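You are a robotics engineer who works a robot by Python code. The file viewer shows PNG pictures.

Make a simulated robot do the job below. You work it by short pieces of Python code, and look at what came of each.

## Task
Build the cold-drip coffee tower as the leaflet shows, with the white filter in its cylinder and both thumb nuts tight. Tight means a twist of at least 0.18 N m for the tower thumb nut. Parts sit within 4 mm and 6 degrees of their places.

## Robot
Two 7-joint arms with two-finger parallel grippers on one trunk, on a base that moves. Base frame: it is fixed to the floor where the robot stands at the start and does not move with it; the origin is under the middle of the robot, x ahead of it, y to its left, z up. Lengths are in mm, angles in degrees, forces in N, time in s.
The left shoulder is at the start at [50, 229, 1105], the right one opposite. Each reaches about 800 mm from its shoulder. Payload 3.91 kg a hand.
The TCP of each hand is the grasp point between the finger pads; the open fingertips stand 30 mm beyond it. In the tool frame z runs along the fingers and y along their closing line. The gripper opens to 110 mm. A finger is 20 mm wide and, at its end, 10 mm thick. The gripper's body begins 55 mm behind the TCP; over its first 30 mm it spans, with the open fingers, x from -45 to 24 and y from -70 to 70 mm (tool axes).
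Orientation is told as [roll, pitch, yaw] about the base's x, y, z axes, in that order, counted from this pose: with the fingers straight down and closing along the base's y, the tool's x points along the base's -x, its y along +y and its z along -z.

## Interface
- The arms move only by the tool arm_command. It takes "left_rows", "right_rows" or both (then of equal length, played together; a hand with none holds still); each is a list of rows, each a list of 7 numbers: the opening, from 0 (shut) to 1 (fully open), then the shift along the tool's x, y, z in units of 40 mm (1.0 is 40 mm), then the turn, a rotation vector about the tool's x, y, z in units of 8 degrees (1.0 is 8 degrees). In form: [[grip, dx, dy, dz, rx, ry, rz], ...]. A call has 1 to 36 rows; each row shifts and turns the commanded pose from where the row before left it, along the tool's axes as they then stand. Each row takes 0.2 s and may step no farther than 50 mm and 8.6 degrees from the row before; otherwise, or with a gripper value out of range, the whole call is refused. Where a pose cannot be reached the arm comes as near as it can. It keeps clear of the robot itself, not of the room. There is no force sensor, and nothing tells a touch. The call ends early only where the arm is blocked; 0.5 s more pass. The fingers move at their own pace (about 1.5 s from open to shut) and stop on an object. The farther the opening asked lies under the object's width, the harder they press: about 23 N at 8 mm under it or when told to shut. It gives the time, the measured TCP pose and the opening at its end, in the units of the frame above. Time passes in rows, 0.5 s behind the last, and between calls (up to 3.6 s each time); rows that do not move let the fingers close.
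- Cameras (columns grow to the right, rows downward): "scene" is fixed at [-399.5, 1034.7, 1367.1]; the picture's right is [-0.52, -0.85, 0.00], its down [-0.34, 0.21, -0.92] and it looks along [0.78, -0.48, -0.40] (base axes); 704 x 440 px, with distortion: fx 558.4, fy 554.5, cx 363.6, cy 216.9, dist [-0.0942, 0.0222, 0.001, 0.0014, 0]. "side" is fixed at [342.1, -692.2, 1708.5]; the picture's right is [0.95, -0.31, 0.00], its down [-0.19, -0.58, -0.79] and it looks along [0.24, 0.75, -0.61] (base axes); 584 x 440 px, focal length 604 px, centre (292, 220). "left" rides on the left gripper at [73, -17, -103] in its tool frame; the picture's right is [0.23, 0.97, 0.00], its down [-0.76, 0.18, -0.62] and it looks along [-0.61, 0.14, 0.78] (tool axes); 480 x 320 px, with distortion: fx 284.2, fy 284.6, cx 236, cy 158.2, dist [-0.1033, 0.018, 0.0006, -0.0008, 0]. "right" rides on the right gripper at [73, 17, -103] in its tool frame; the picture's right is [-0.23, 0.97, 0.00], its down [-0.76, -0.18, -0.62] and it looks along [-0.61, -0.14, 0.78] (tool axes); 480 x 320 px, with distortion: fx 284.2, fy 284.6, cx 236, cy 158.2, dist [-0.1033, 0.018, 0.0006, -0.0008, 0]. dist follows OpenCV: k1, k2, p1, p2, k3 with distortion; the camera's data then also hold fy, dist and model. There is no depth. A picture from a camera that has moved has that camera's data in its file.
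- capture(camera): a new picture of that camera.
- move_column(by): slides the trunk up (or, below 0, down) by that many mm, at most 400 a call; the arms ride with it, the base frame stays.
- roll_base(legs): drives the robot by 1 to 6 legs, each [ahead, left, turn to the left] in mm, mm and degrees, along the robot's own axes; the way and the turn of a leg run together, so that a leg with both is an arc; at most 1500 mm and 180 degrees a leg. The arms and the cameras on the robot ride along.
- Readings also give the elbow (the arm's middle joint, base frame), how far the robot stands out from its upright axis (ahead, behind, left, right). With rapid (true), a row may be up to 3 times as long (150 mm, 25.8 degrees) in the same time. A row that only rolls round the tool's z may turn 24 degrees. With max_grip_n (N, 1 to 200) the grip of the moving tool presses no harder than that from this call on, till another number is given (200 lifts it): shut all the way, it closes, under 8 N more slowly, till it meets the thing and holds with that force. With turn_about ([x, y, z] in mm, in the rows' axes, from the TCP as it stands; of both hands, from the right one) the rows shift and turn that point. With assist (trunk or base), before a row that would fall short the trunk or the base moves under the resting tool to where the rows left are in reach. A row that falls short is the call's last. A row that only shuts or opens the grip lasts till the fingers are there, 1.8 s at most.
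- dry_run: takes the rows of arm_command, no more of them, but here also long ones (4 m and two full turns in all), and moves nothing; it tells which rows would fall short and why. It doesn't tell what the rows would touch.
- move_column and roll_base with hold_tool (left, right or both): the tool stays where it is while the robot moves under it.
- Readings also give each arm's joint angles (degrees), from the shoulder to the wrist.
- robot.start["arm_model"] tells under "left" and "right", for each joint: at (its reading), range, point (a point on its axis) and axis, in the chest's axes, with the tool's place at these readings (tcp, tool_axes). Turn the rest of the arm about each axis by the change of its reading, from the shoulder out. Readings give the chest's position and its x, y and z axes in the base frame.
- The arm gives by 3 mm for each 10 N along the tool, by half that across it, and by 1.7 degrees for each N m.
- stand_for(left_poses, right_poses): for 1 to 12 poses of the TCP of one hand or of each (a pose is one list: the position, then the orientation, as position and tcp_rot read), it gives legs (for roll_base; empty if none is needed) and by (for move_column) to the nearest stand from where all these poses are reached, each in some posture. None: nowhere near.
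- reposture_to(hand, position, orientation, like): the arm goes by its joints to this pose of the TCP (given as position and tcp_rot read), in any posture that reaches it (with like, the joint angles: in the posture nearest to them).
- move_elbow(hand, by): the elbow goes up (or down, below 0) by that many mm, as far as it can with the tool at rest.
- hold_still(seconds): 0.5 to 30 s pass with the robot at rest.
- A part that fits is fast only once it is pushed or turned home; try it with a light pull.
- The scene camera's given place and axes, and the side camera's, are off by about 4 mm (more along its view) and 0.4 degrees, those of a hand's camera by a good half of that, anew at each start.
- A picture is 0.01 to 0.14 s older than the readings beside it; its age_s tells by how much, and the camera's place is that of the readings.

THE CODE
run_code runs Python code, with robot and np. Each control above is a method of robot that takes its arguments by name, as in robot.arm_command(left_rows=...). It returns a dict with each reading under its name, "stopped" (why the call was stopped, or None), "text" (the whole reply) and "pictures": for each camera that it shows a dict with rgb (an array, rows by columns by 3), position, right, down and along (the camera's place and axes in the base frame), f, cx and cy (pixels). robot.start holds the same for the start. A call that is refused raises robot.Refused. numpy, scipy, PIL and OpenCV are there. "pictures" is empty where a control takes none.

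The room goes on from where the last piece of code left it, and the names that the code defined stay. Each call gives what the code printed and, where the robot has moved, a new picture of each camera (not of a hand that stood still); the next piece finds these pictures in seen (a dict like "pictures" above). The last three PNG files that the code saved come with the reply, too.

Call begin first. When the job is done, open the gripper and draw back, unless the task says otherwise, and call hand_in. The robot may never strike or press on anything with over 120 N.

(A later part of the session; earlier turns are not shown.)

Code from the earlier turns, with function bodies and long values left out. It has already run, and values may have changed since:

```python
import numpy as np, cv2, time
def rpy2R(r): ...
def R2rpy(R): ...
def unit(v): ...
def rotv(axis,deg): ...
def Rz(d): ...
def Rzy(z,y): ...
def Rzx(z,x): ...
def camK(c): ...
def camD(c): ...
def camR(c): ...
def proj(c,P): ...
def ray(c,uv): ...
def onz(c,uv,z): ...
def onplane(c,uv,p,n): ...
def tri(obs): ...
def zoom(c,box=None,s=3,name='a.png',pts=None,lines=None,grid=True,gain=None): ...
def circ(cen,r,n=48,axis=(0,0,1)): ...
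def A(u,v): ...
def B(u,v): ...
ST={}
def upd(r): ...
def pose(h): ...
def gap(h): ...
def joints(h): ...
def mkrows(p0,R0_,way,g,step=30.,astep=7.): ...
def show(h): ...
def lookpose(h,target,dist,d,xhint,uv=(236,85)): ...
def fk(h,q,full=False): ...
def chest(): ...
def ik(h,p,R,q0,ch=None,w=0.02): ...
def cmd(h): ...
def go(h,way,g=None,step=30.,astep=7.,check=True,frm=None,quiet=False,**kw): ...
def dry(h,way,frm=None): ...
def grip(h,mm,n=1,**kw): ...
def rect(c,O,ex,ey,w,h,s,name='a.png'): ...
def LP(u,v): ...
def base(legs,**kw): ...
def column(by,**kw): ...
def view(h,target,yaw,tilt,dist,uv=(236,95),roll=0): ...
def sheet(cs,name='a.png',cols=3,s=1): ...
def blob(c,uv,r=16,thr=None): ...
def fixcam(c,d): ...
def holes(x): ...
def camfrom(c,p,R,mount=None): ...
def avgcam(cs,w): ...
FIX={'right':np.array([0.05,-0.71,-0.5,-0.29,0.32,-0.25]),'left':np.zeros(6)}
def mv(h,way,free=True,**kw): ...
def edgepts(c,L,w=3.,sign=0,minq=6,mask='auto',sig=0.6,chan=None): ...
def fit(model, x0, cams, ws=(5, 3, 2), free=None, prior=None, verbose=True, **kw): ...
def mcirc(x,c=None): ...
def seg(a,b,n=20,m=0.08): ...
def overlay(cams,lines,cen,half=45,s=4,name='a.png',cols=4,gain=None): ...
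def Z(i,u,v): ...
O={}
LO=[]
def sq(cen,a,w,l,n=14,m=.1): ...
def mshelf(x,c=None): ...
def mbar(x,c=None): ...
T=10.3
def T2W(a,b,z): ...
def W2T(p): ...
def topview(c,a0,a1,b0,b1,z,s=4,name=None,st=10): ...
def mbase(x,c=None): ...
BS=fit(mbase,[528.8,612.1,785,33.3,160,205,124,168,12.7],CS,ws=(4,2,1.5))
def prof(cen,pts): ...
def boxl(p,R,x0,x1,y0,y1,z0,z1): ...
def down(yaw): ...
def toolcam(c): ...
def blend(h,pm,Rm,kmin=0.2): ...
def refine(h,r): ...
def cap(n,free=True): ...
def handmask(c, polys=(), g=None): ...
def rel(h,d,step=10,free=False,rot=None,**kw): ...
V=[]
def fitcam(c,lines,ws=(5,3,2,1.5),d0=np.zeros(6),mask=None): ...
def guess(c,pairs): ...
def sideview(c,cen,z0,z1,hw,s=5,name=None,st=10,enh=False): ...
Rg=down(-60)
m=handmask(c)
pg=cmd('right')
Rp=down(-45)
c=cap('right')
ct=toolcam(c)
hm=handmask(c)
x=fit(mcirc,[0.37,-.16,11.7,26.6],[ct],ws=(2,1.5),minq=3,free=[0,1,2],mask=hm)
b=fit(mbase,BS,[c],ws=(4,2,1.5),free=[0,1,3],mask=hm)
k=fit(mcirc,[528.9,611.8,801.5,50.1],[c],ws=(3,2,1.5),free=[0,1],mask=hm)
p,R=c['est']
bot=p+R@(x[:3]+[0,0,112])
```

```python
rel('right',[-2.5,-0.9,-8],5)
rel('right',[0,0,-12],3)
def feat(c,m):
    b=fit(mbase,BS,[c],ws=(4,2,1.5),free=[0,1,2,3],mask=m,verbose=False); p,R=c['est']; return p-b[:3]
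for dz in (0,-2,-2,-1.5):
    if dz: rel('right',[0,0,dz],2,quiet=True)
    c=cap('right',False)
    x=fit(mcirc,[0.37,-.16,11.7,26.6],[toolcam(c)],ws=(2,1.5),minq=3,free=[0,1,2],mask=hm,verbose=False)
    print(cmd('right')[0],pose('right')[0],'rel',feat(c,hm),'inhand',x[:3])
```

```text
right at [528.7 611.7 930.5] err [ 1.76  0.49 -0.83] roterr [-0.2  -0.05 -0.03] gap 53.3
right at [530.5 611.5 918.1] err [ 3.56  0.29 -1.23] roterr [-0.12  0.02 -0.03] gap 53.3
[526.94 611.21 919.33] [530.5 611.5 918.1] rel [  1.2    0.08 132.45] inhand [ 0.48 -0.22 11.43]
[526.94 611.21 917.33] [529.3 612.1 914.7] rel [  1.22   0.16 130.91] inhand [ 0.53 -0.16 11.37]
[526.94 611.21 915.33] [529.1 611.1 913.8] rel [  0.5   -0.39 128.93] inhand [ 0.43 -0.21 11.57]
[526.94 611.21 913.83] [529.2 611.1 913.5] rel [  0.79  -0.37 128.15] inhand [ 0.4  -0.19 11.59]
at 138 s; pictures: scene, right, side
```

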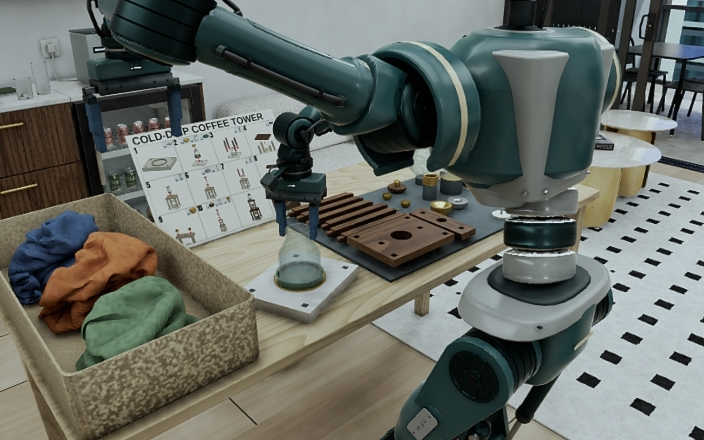

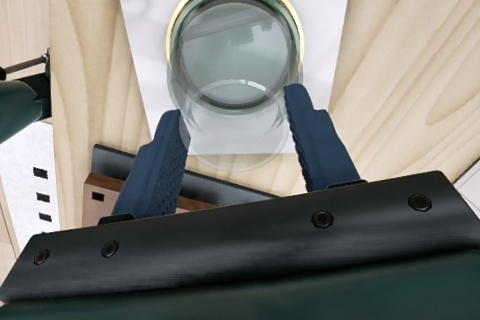

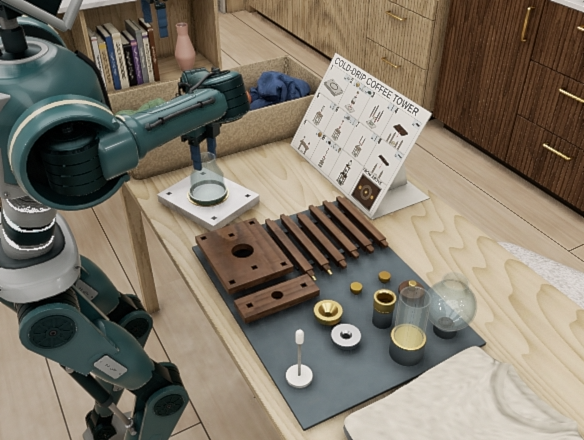

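```python
rel('right',[0,0,-1.5],2,quiet=True)
c=cap('right',False); print('rel',feat(c,hm))
grip('right',80)
c=cap('right',False); print('rel',feat(c,handmask(c)))
rel('right',[0,0,45],15,free=True)
V=[cap('right')]
for yaw,tilt,dist in [(20,40,260),(75,40,260)]:
    mv('right',[view('right',[529,612,870],yaw,tilt,dist)]); V.append(cap('right'))
hm=handmask(V[0])
b=fit(mbase,BS,V,ws=(4,2,1.5),free=[0,1,2,3],mask=hm)
CA=fit(mcirc,[529,612,901,26.6],V,ws=(3,2,1.5),minq=3,free=[0,1,2],mask=hm)
overlay(V,mcirc(CA),[529,612,860],95,3,'a.png')
```

```text
rel [  0.91  -0.49 128.06]
right gap 79.5 pos [528.8, 610.4, 911.4] 
rel [ -0.06  -0.18 125.85]
right at [528.4 612.5 955.8] err [ 1.46  1.29 -1.53] roterr [-0.05 -0.05 -0.03] gap 79.5
right at [467.7 580.8 986.5] err [ 2.91 -1.72  0.05] roterr [-0.07  0.14  0.29] gap 79.5
right at [516.2 543.8 985. ] err [-0.12  1.3  -1.45] roterr [ 0.04 -0.03  0.09] gap 79.5
fit [527.35 611.05 786.19  33.22 169.77 209.92 124.05 167.99  12.54] n 298 med 0.22
fit [528.05 609.5  900.92  26.6 ] n 145 med 0.6
at 145 s; pictures: scene, right, side, a.png
```

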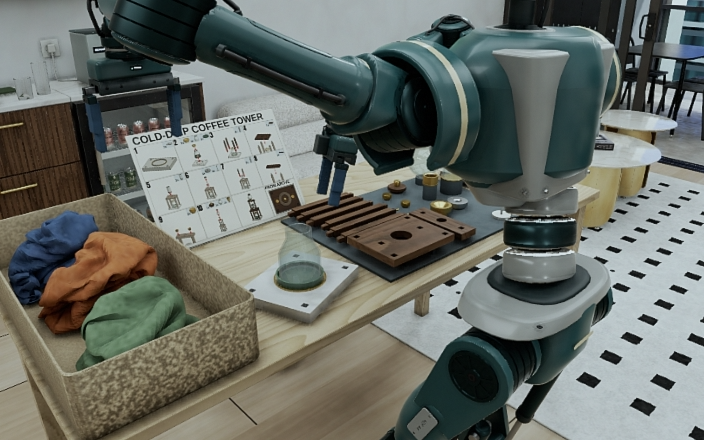

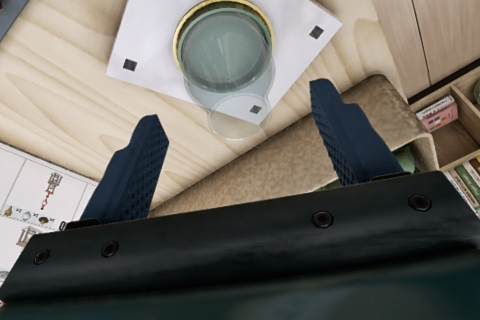

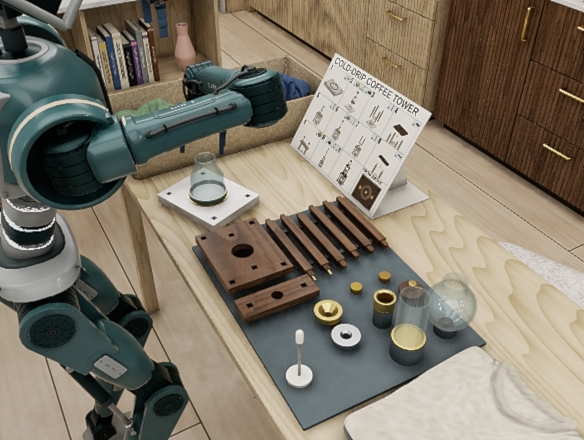

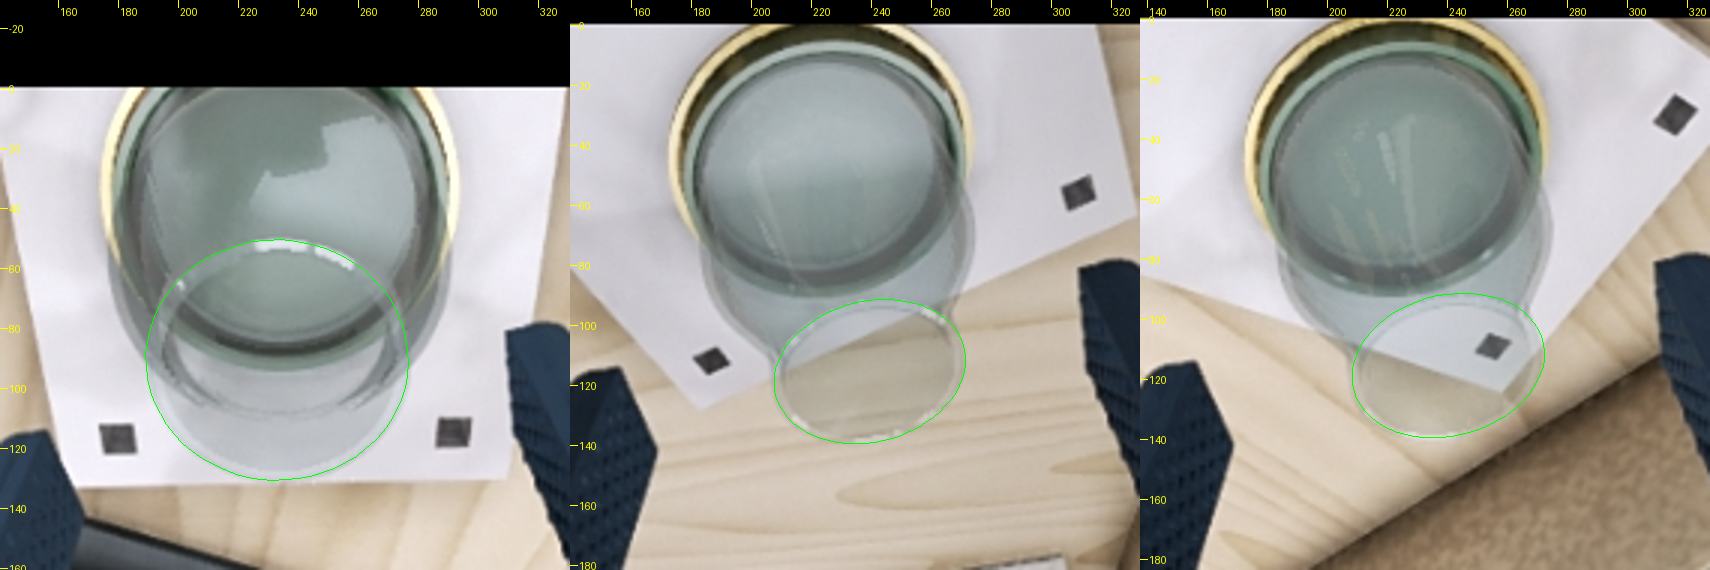

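```python
Rg=down(-70)
mv('right',[([560,480,1020],down(30)),([679,130,960],down(-50)),([679.5,116.5,850],Rg,20)])
c=cap('right'); hm=handmask(c)
FU=fit(mcirc,[679.5,116.5,794,29.2],[c],ws=(3,2,1.5),free=[0,1,2],mask=hm)
zoom(c,(120,0,360,200),4,'a.png',lines=mcirc(FU)+prof(FU,[(780,29.2),(768,21)]))
sheet([sideview(LO[0],FU,750,820,45,8),sideview(LO[1],FU,750,820,45,8),sideview(LO[0],O['cap'],750,820,45,8),sideview(LO[1],O['cap'],750,820,45,8)],'b.png',2)
```

```text
right at [681.4 117.  852. ] err [1.9 0.5 2. ] roterr [-0.03  0.09 -0.1 ] gap 79.5
fit [678.32 115.5  791.32  29.2 ] n 61 med 0.1
at 151 s; pictures: scene, right, side, a.png, b.png
```

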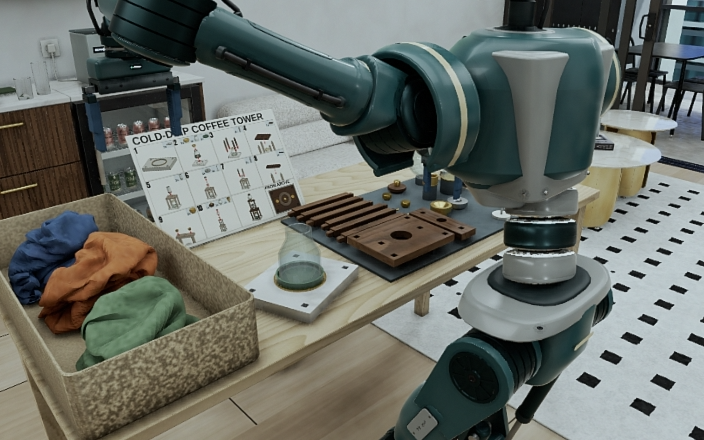

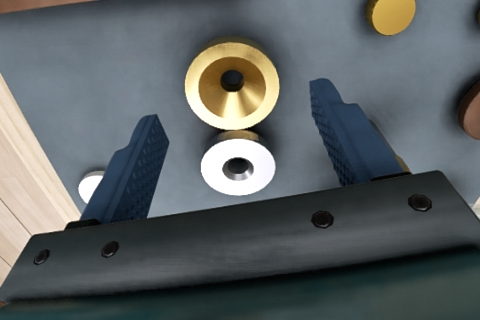

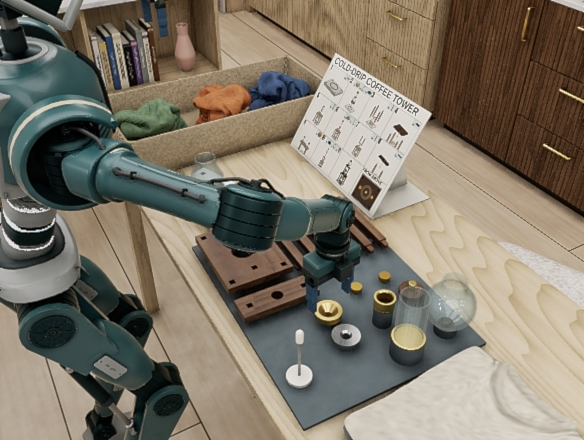

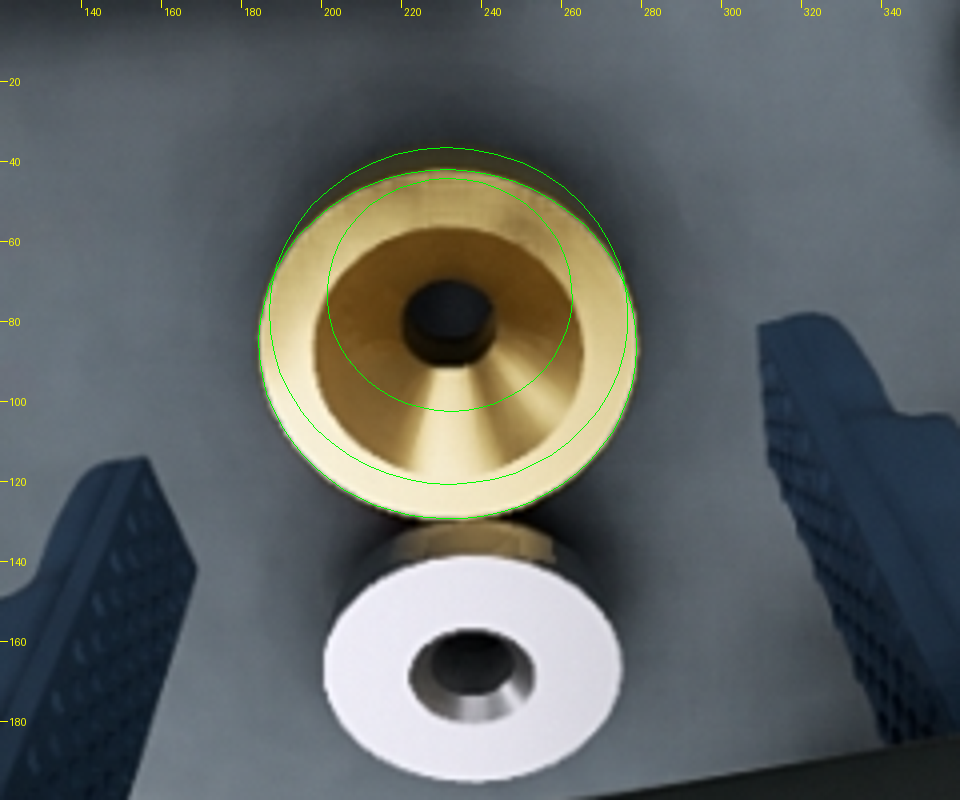

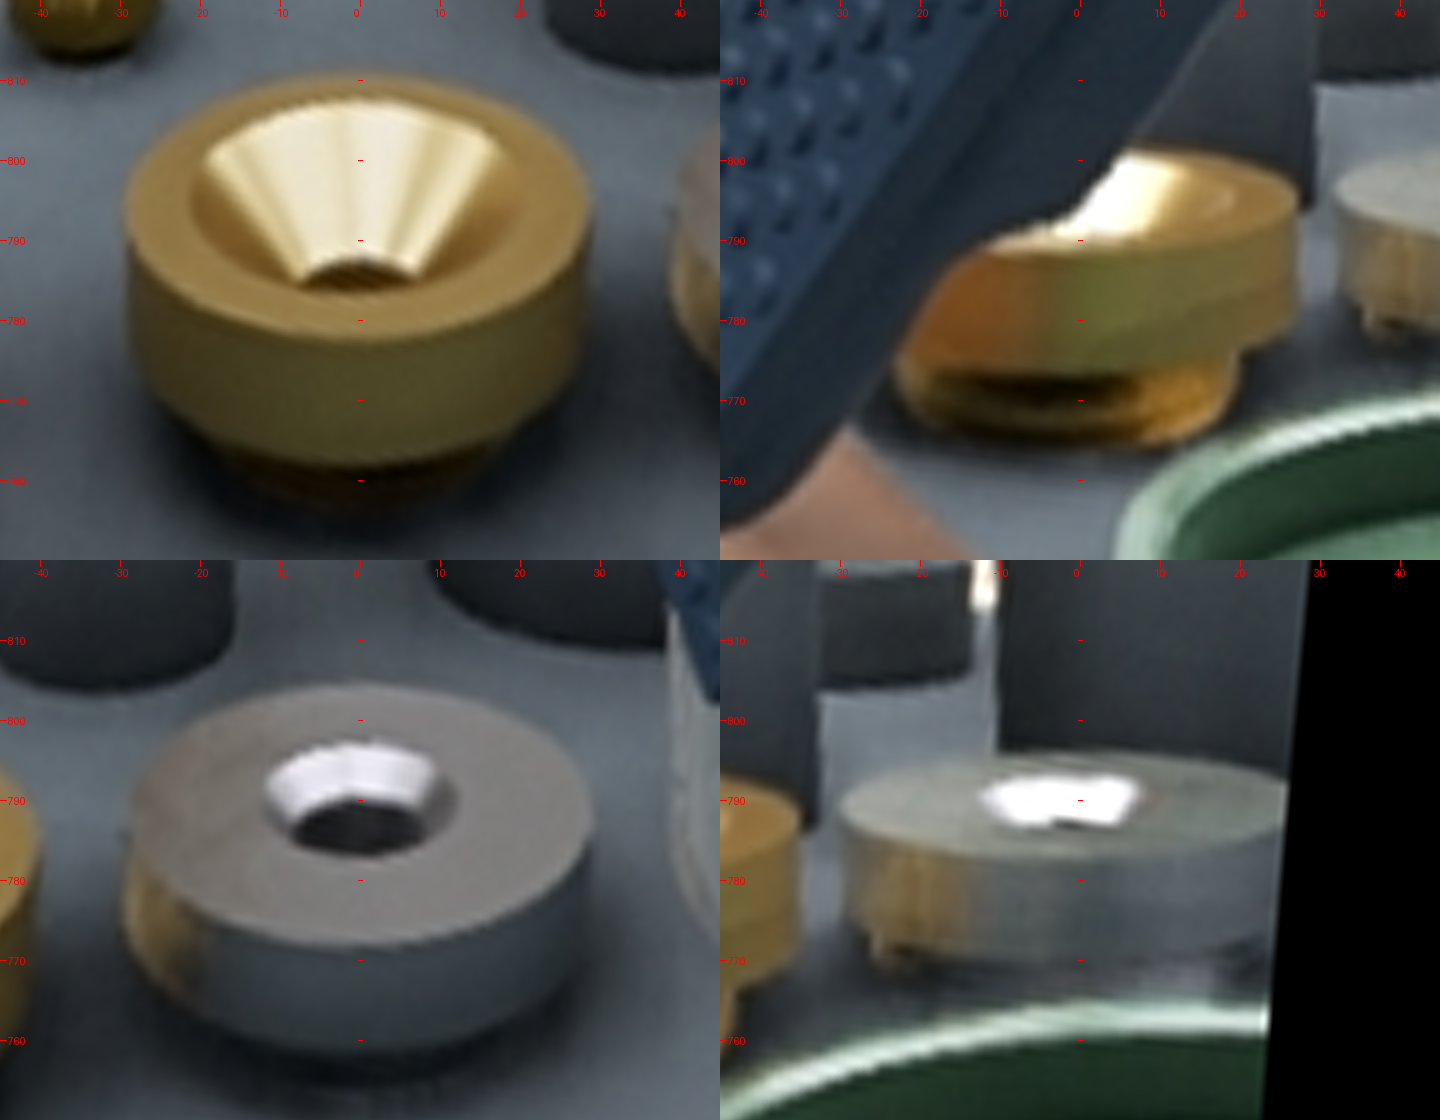

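```python
FU=fit(mcirc,[679,116.5,794,29.0],[c],ws=(3,2,1.5),free=[0,1,3],mask=hm)
mv('right',[([FU[0],FU[1],812.5],Rg,10)])
grip('right',44,max_grip_n=16); grip('right',44,n=2)
mv('right',[([FU[0],FU[1],840],Rg,10),([670,160,960],Rg)])
c=cap('right'); hm=handmask(c)
xi=fit(mcirc,[0,0,18.5,29.],[toolcam(c)],ws=(4,2,1.5),free=[0,1,2],mask=hm)
mv('right',[([600,400,990],down(-50)),([528.5,611,985],Rp),([528.5,611,965],Rp,12)])
c=cap('right'); hm=handmask(c,[np.r_[circ([0,0,18],30),circ([0,0,33],30),circ([0,0,45],23)]])
b=fit(mbase,BS,[c],ws=(4,2,1.5),free=[0,1,3],mask=hm)
k=fit(mcirc,[528.5,611,901,26.6],[c],ws=(4,2,1.5),free=[0,1],minq=3,mask=hm)
p,R=c['est']; print('funnel',p+R@xi[:3])
zoom(c,(100,0,380,200),4,'a.png',lines=mbase(b)+mcirc(k)+[circ(p+R@xi[:3],29)])
```

```text
fit [678.21 116.76 794.    28.72] n 61 med 0.1
right at [677.8 115.5 814.6] err [-0.41 -1.26  2.1 ] roterr [-0.16  0.15 -0.  ] gap 79.5
right gap 57.2 pos [678.0, 115.4, 814.6] 
right gap 57.2 pos [678.0, 115.4, 814.6] 
right at [669.3 159.  960.4] err [-0.7 -1.   0.4] roterr [-0.13  0.06 -0.  ] gap 57.2
fit [-0.54 -0.45 19.86 29.  ] n 39 med 0.11
right at [528.6 611.7 964.4] err [ 0.1  0.7 -0.6] roterr [ 0.07 -0.35  0.2 ] gap 57.2
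fit [527.23 611.39 785.12  33.14 169.77 209.92 124.05 167.99  12.54] n 23 med 0.18
fit [528.68 610.07 901.    26.6 ] n 16 med 0.14
funnel [528.   610.31 944.94]
at 161 s; pictures: scene, right, side, a.png
```

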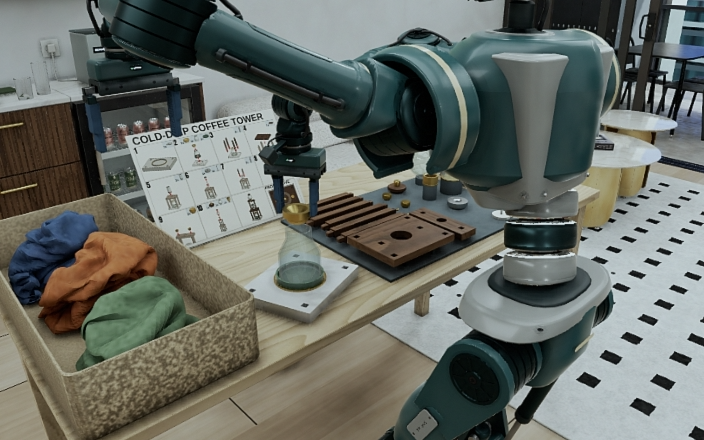

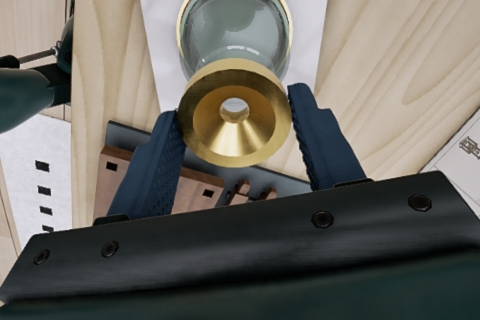

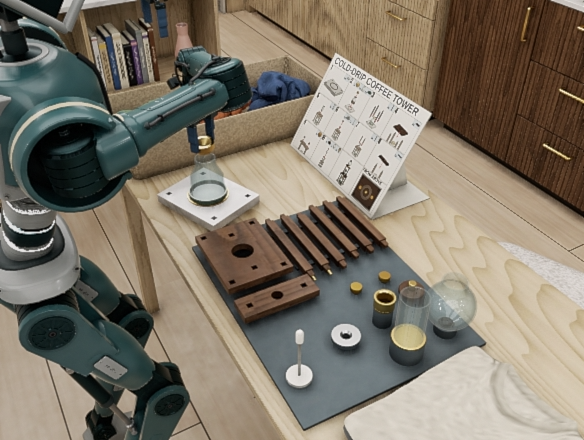

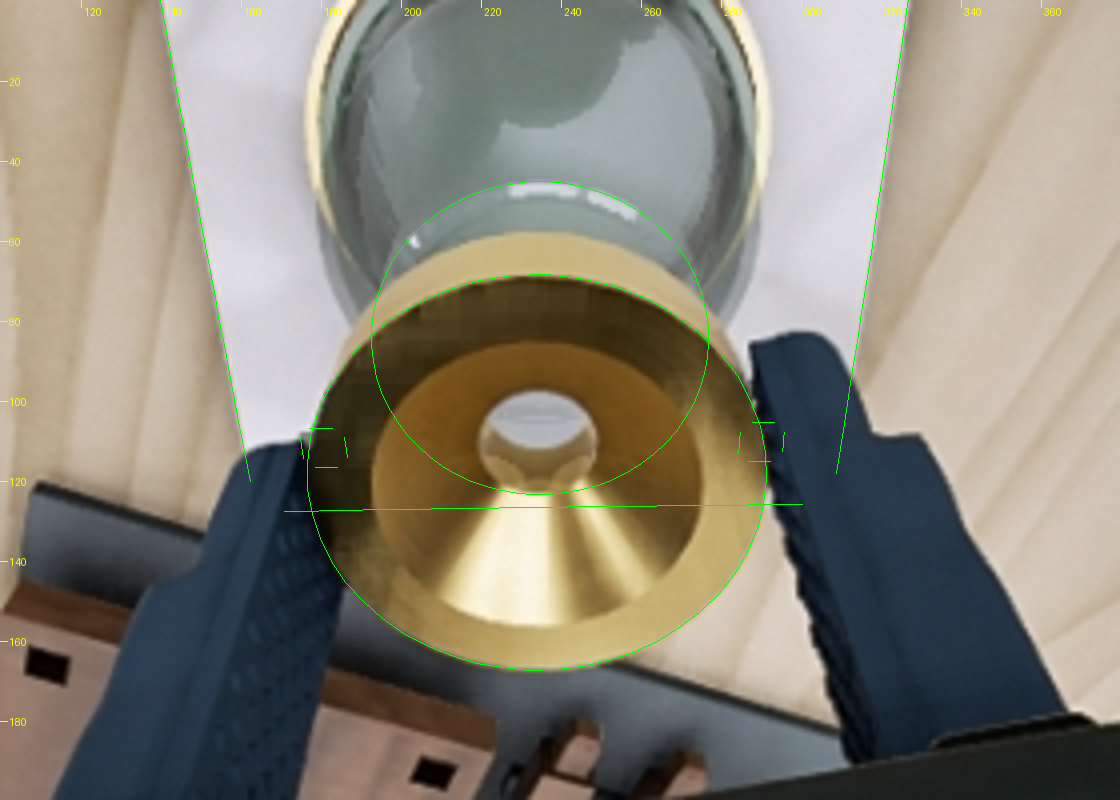

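```python
rel('right',[0.6,-0.1,-12],5,quiet=True)
def probe(steps,fn,h='right',step=2):
    for dz in steps:
        if dz: rel(h,[0,0,dz],step,quiet=True)
        c=cap(h,False); f=fn(c); print('cmd',cmd(h)[0],'read',pose(h)[0],'rel',f,'rel-cmd z',round(f[2]-cmd(h)[0][2],2))
    return c
c=probe([0,-9,-5,-3,-2],lambda c:feat(c,hm))
x=fit(mcirc,xi,[toolcam(c)],ws=(2,1.5),free=[0,1,2],mask=handmask(c))
```

```text
cmd [528.7  610.88 952.89] read [530.  611.8 952.8] rel [-27.32  43.81 167.3 ] rel-cmd z -785.59
cmd [528.7  610.88 943.89] read [529.8 611.9 943.5] rel [-34.12  53.99 158.09] rel-cmd z -785.8
cmd [528.7  610.88 938.89] read [528.7 610.3 939.1] rel [-25.62  39.63 149.65] rel-cmd z -789.24
cmd [528.7  610.88 935.89] read [528.2 612.2 935.2] rel [  0.35   0.26 150.11] rel-cmd z -785.78
cmd [528.7  610.88 933.89] read [528.6 611.5 933.6] rel [-25.13  39.18 148.95] rel-cmd z -784.93
fit [-0.77 -0.54 20.16 29.  ] n 38 med 0.09
at 165 s; pictures: scene, right, side
```

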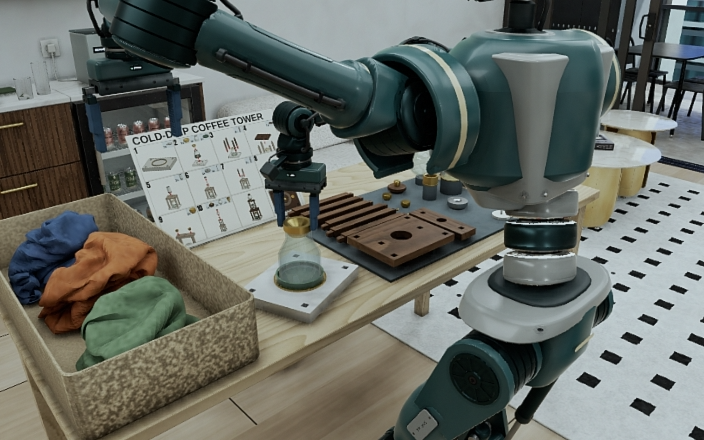

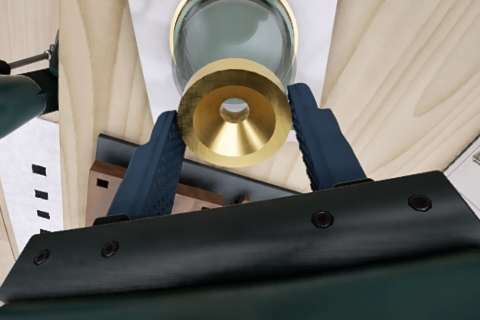

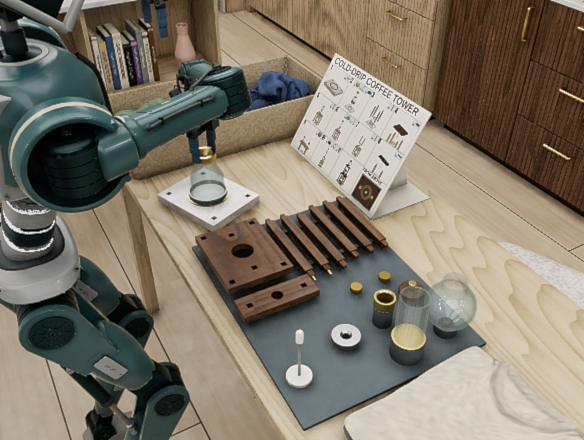

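```python
grip('right',80)
rel('right',[0,0,45],15,free=True)
V=[cap('right')]
mv('right',[view('right',[529,612,890],30,45,250)]); V.append(cap('right'))
hm=handmask(V[0])
b=fit(mbase,BS,V,ws=(4,2,1.5),free=[0,1,2,3],mask=hm)
def mtilt(x,c=None): return [circ(x[:3],x[3],60,axis=[x[4]/57.3,x[5]/57.3,1])]
x=fit(mtilt,[528.5,611,914.5,29,0,0],V,ws=(3,2,1.5),free=[0,1,2,4,5],mask=hm)
overlay(V,mtilt(x),[529,612,890],85,3,'a.png')
PA=[715.5,757,796,839,880,922]
mv('right',[([620,480,1030],down(20))])
PV=[]
for t,yaw,tilt,dist in [(T2W(820,215,790),10,12,300),(T2W(820,215,790),75,20,290),(T2W(850,180,790),-60,15,280)]:
    mv('right',[view('right',t,yaw,tilt,dist)]); PV.append(cap('right'))
def mpost(x,c=None):
    # x: a,b,ztop,yaw,len,width
    return sq(T2W(x[0],x[1],x[2]),T+x[3],x[5],x[4],20,.08)[0::2]+sq(T2W(x[0],x[1],x[2]),T+x[3],x[5],x[4],5,.2)[1::2] if False else [seg(*[T2W(x[0],x[1],x[2])+Rz(T+x[3])@np.array(q) for q in e],n,.1) for e,n in [([(-x[5]/2,-x[4]/2,0),(-x[5]/2,x[4]/2,0)],20),([(x[5]/2,-x[4]/2,0),(x[5]/2,x[4]/2,0)],20),([(-x[5]/2,-x[4]/2,0),(x[5]/2,-x[4]/2,0)],6),([(-x[5]/2,x[4]/2,0),(x[5]/2,x[4]/2,0)],6)]]
PO=[fit(mpost,[a,b_,794,0,l,20],PV,ws=(2.5,1.5),mask=hm) for a,b_,l in zip(PA,[217,217,206,222,222,222],[200,200,191,191,191,191])]
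sheet([zoom(c,(0,0,480,230),1.9,None,lines=sum([mpost(x) for x in PO],[])) for c in PV],'b.png',2)
```

```text
right gap 80.3 pos [528.4, 612.0, 934.1] 
right at [529.6 612.9 979.8] err [0.9  2.02 0.91] roterr [-0.38  0.05  0.14] gap 80.3
right at [467.3 570.4 992.9] err [-1.15 -0.02  0.1 ] roterr [-0.24 -0.19  0.19] gap 80.3
fit [528.38 611.46 786.21  33.13 169.77 209.92 124.05 167.99  12.54] n 165 med 0.18
fit [529.15 610.71 914.61  29.     0.77  -0.74] n 114 med 0.24
right at [ 621.   479.4 1029.8] err [ 1.  -0.6 -0.2] roterr [ 0.19  0.07 -0.2 ] gap 80.3
right at [752.9 348.8 966.1] err [-0.86 -0.95  1.09] roterr [ 0.1  -0.13  0.18] gap 80.3
Traceback (most recent call last):
  File "code43", line 15, in <module>
    mv('right',[view('right',t,yaw,tilt,dist)]); PV.append(cap('right'))
    ~~^^^^^^^^^^^^^^^^^^^^^^^^^^^^^^^^^^^^^^^^^
  File "code17", line 16, in mv
    r=go(h,way,**kw)
RuntimeError: DRY right hand would fall short: row 5, 6, 7, 8, 9, 10 (row 5: joint 7 at its end (1 is at the shoulder); short by 2.0 mm and 5.0 degrees; another posture of the arm reaches the last pose; with assist the robot looks for a place from which the rows are in reach)
at 173 s; pictures: scene, right, side, a.png
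```

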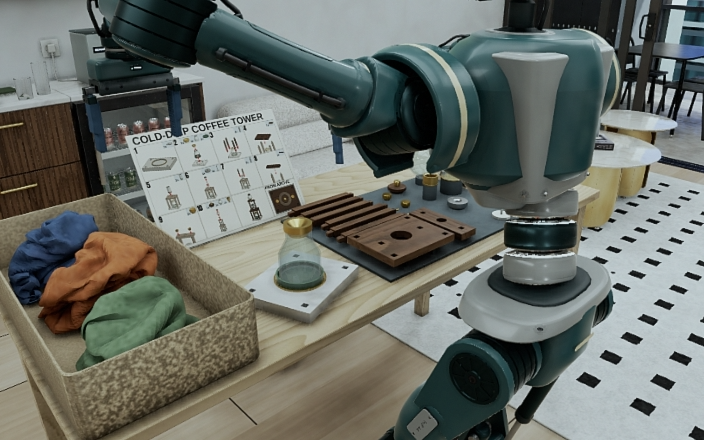

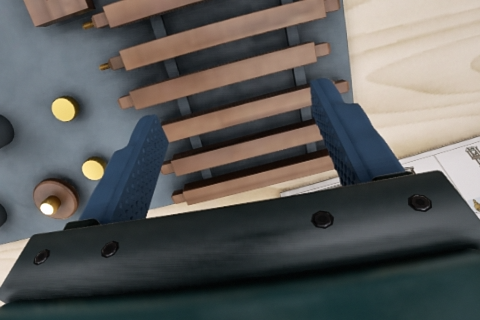

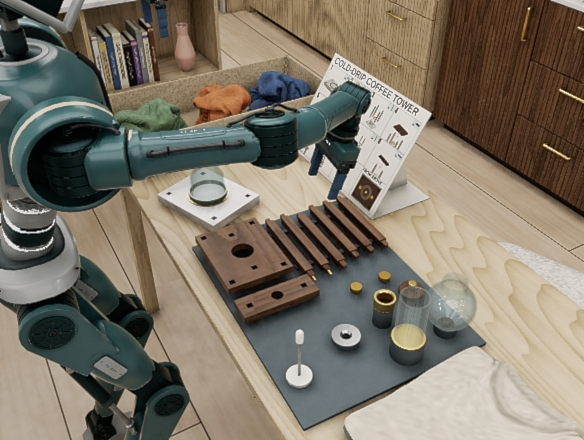

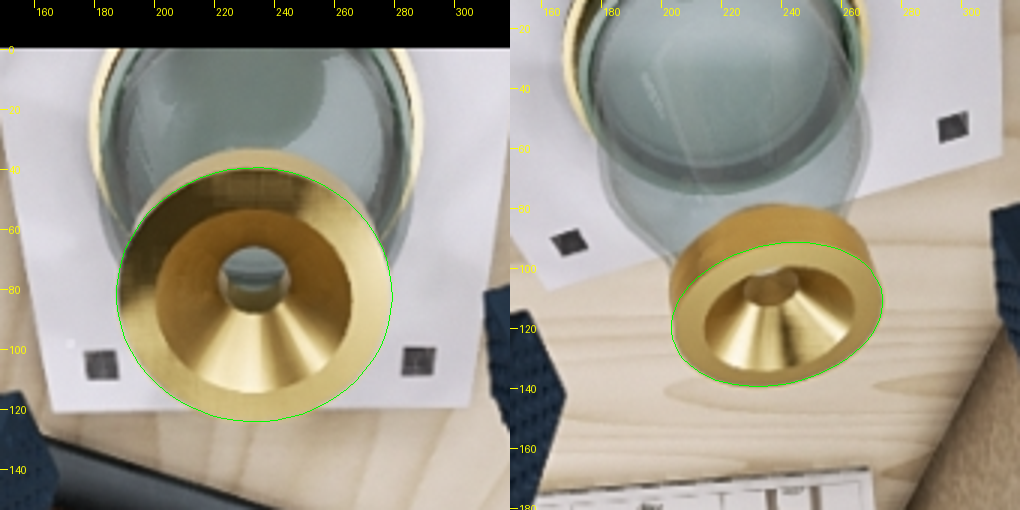

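```python
ZZ=np.array([0,0,1.])
def Rpick(al,yaw=0.):
    b=Rz(T+yaw)@[0,1,0]; s,c=np.sin(np.radians(al)),np.cos(np.radians(al))
    return Rzx(c*b-s*ZZ,-s*b-c*ZZ)
def Rins(al,hd):
    h=Rz(hd)@[1,0,0]; s,c=np.sin(np.radians(al)),np.cos(np.radians(al))
    return Rzx(s*h-c*ZZ,c*h+s*ZZ)
def stand(x,y,hd,z): return np.array([x,y,z]),Rz(hd)
def sols(h,p,R,ch,seeds):
    out=[]
    for q0 in seeds:
        q,e=ik(h,p,R,np.array(q0,float),ch)
        el=ch[0]+ch[1]@fk(h,q,True)[2][3]
        out.append((round(e,1),np.round(q).astype(int).tolist(),np.round(el).astype(int).tolist()))
    return out
HB=holes([528.8,611.7,785.1,33.25,124,168]); print(HB)
al=50
for st in [(250,300,30,1105),(235,330,25,1105),(260,260,11,1105)]:
    ch=stand(*st); print('stand',st,'edge dist',469-W2T([st[0],st[1],0])[0])
    for a in (796,922):
        R=Rpick(al); p=T2W(a,145,784.5)-R[:,2]*17
        print(' pick',a,sols('right',p,R,ch,[[80,20,-80,70,-90,80,160],[80,20,-80,70,90,-80,-20]]))
    for i in (2,3,0,1):
        R=Rins(al,123.25); p=HB[i]+[0,0,172]-R[:,2]*17
        print(' ins',i,sols('right',p,R,ch,[[80,20,-80,70,-90,40,-20]]))
```

```text
[[626.71 575.45 785.1 ]
 [523.01 507.46 785.1 ]
 [430.89 647.95 785.1 ]
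 [534.59 715.94 785.1 ]]
stand (250, 300, 30, 1105) edge dist 169.38807598170973
 pick 796 [(np.float64(0.0), [55, 74, -79, 104, -69, 43, 120], [630, -83, 1049]), (np.float64(0.0), [55, 74, -79, 104, 111, -43, -60], [630, -83, 1049])]
 pick 922 [(np.float64(0.0), [54, 55, -63, 69, -69, 63, 108], [670, -2, 999]), (np.float64(0.0), [54, 55, -63, 69, 111, -63, -72], [670, -2, 999])]
 ins 2 [(np.float64(0.0), [82, 7, -85, 105, -101, 46, 5], [683, 265, 1062])]
 ins 3 [(np.float64(0.0), [81, 2, -80, 76, -81, 51, -27], [669, 288, 1057])]
 ins 0 [(np.float64(0.0), [77, 30, -75, 95, -73, 56, -36], [712, 145, 1047])]
 ins 1 [(np.float64(0.0), [80, 39, -82, 124, -86, 46, -13], [714, 94, 1063])]
stand (235, 330, 25, 1105) edge dist 178.78228509722237
 pick 796 [(np.float64(0.0), [53, 68, -74, 97, -68, 51, 115], [595, -65, 1031]), (np.float64(0.0), [53, 68, -74, 97, 112, -51, -65], [595, -65, 1031])]
 pick 922 [(np.float64(0.0), [58, 46, -61, 58, -71, 70, 102], [645, 34, 992]), (np.float64(0.0), [58, 46, -61, 58, 109, -70, -78], [645, 34, 992])]
 ins 2 [(np.float64(0.0), [82, 8, -86, 106, -96, 45, 0], [665, 254, 1064])]
 ins 3 [(np.float64(0.0), [80, 1, -79, 77, -79, 53, -31], [648, 286, 1054])]
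 ins 0 [(np.float64(0.0), [76, 27, -74, 93, -71, 60, -42], [681, 148, 1042])]
 ins 1 [(np.float64(0.0), [78, 39, -80, 123, -80, 49, -22], [678, 84, 1058])]
stand (260, 260, 11, 1105) edge dist 166.7013142070283
 pick 796 [(np.float64(0.0), [58, 38, -73, 87, -83, 58, 126], [603, -86, 975]), (np.float64(0.0), [58, 38, -73, 87, 97, -58, -54], [603, -86, 975])]
 pick 922 [(np.float64(0.0), [67, 15, -66, 38, -78, 71, 101], [642, 39, 992]), (np.float64(0.0), [67, 15, -66, 38, 102, -71, -79], [642, 39, 992])]
 ins 2 [(np.float64(1.3), [86, -21, -90, 79, -79, 42, -19], [605, 226, 1087])]
 ins 3 [(np.float64(47.0), [85, -21, -90, 61, -64, 41, -43], [604, 226, 1082])]
 ins 0 [(np.float64(0.0), [78, -7, -74, 64, -72, 65, -50], [637, 156, 1046])]
 ins 1 [(np.float64(0.0), [79, 8, -82, 101, -79, 52, -26], [657, 80, 1051])]
at 173 s; pictures: none, as the robot has not moved
```

```python
s1=fixcam(cap('scene'),FIX['scene']); s2=fixcam(cap('side'),FIX['side'])
cp,cR=chest(); 
def rb(x,y,z): return cp*[1,1,0]+cR@np.array([x,y,z],float)
L=[]
for z in (762,):
    L.append([rb(x,y,z) for x,y in[(130,-150),(130,150),(-130,150),(-130,-150),(130,-150)]])
L.append([rb(0,0,z) for z in (400,1205)])
for y in(-100,100): L.append([rb(x,y,z) for x,z in[(0,732),(180,732),(180,762),(0,762)]])
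sheet([zoom(s1,(380,170,680,440),3,None,lines=L),zoom(s2,(0,170,300,440),3,None,lines=L)],'a.png',2)
print(robot.stand_for(right_poses=[list(T2W(a,145,784.5)-Rpick(50)[:,2]*17)+list(R2rpy(Rpick(50))) for a in(796,922)]+[list(HB[i]+[0,0,172]-Rins(50,123.25)[:,2]*17)+list(R2rpy(Rins(50,123.25))) for i in range(4)])['text'])
print(ST['robot x, y, heading'])
```

```text
legs: [[75.0, -75.0, 0.0], [0.0, 0.0, 15.0]]
by: -200.0
[173.4, 388.9, 11.6]
at 173 s; pictures: scene, side, a.png
```

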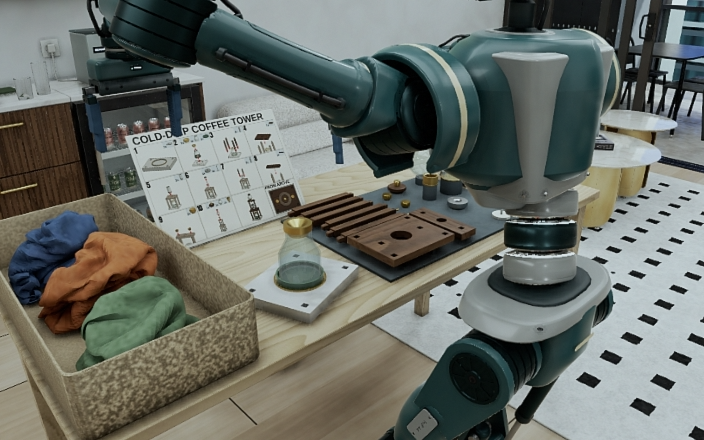

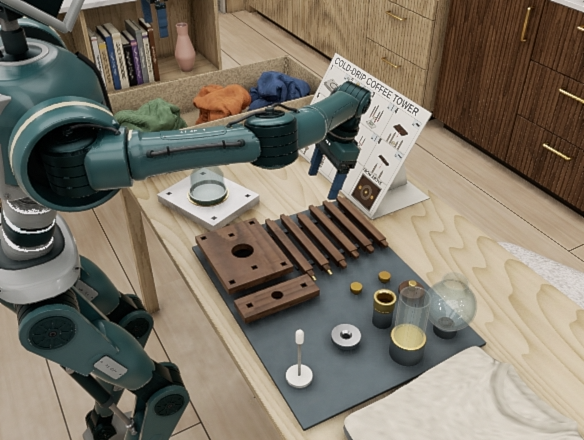

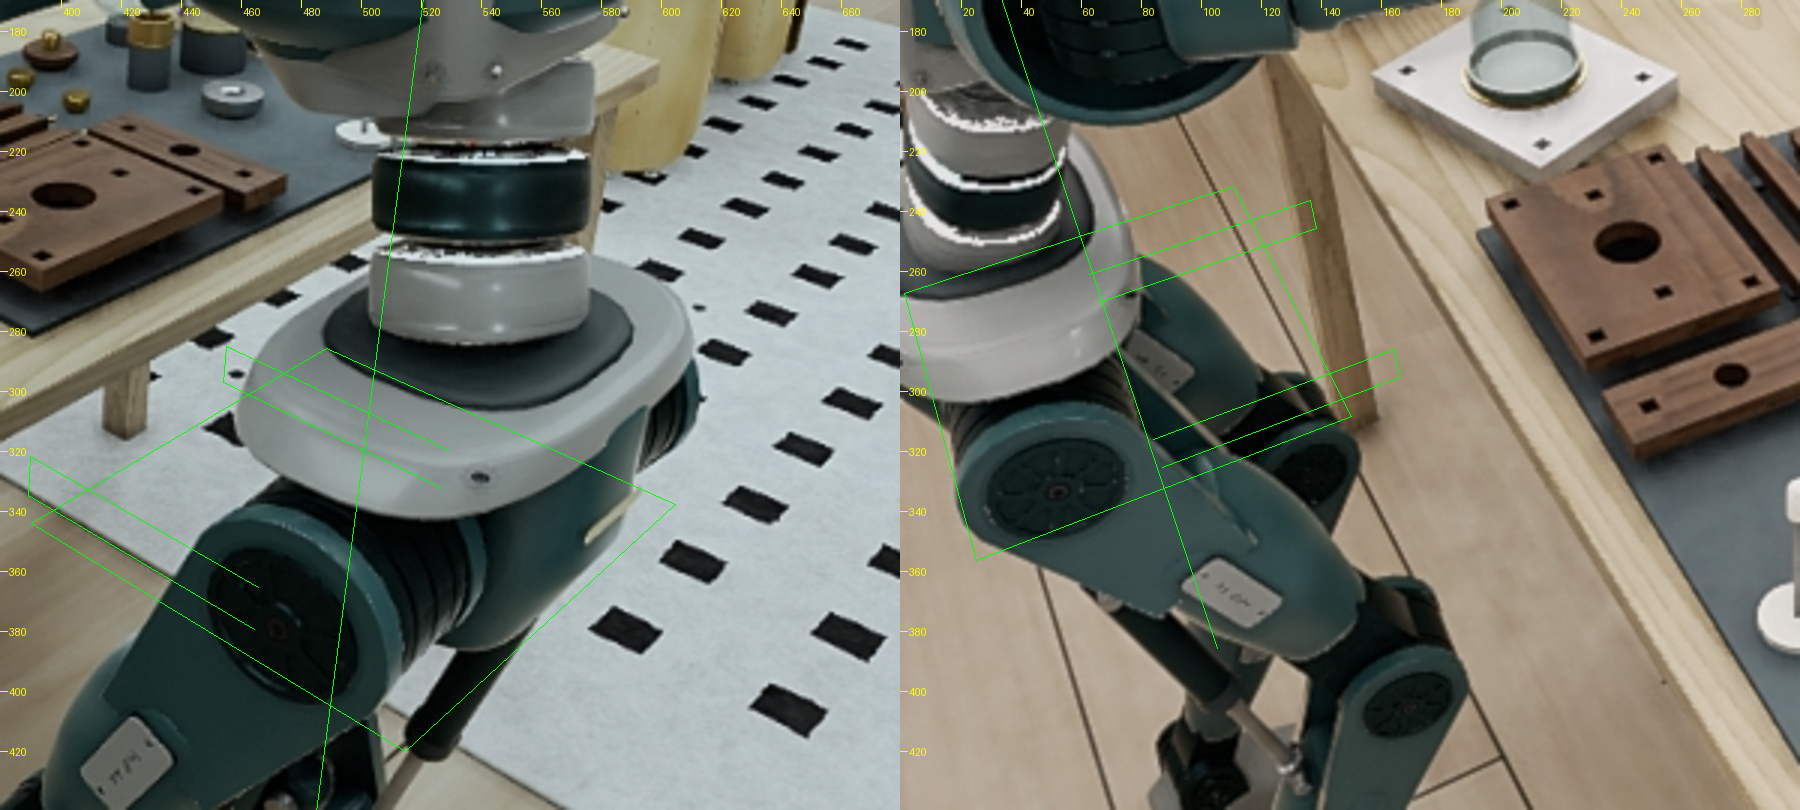

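```python
mv('right',[([620,220,1080],down(-10))])
base([[77,-80,0],[0,0,15]])
column(-60)
show('right'); show('left')
PV=PV[:1]
for t,yaw,tilt,dist in [(T2W(830,215,790),-25,15,300),(T2W(850,200,790),-90,15,290)]:
    mv('right',[view('right',t,yaw,tilt,dist)]); PV.append(cap('right'))
def mpost(x,c=None):
    o=T2W(x[0],x[1],x[2]); R=Rz(T+x[3]); w,l=x[5]/2,x[4]/2
    return [seg(o+R@np.array(e[0]),o+R@np.array(e[1]),n,.1) for e,n in [([(-w,-l,0),(-w,l,0)],20),([(w,-l,0),(w,l,0)],20),([(-w,-l,0),(w,-l,0)],6),([(-w,l,0),(w,l,0)],6)]]
PO=[fit(mpost,[a,b_,794,0,l,20],PV,ws=(2.5,1.5),mask=hm) for a,b_,l in zip(PA,[217,217,206,222,222,222],[200,200,191,191,191,191])]
sheet([zoom(c,(0,0,480,230),1.9,None,lines=sum([mpost(x) for x in PO],[])) for c in PV],'b.png',2)
show('right')
```

```text
right at [ 618.8  222.  1080.6] err [-1.2  2.   0.6] roterr [ 0.12  0.08 -0.1 ] gap 80.3
base [255.6, 327.7, 11.8] stopped in leg 1: the robot was blocked (the scanner: something stands in the base's way); the commanded pose is now the measured one
chest [252.9, 330.1, 1141.0] None
right pos [701.7, 164.9, 1021.2] rot [0.1, 0.2, -10.2] gap 80.3 q [116.7, 58.5, -108.9, 114.6, -75.6, 88.2, -104.7] elb [559.1, -101.8, 1214.4] t 181.7
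left pos [562.6, 835.9, 1105.8] rot [-0.1, -0.1, 11.8] gap 110.0 q [-18.0, 116.6, 25.6, 96.3, 115.6, -92.3, 17.0] elb [260.8, 848.9, 1275.6] t 181.7
right at [752.6 364.2 962.4] err [-0.54 -1.09 -1.54] roterr [-0.26  0.18  0.26] gap 80.3
right at [793.7 370.8 953.5] err [-1.1  -0.33 -0.78] roterr [-0.05 -0.18 -0.03] gap 80.3
fit [715.8  217.03 796.26   0.19 199.03  19.17] n 71 med 0.19
fit [756.6  216.89 795.82   0.2  199.33  19.43] n 121 med 0.21
fit [795.94 206.64 795.87   0.2  189.55  19.3 ] n 136 med 0.15
fit [838.66 222.49 796.24   0.14 189.1   19.25] n 132 med 0.13
fit [879.66 222.49 796.36   0.19 189.8   19.47] n 121 med 0.15
fit [920.99 222.31 795.94   0.25 190.67  19.87] n 74 med 0.11
right pos [793.7, 370.8, 953.5] rot [6.4, 10.5, -90.0] gap 80.3 q [107.3, 22.2, -115.4, 84.6, -73.8, 61.6, -20.9] elb [646.0, 76.7, 1218.1] t 186.1
at 186 s; pictures: scene, right, left, side, b.png
```

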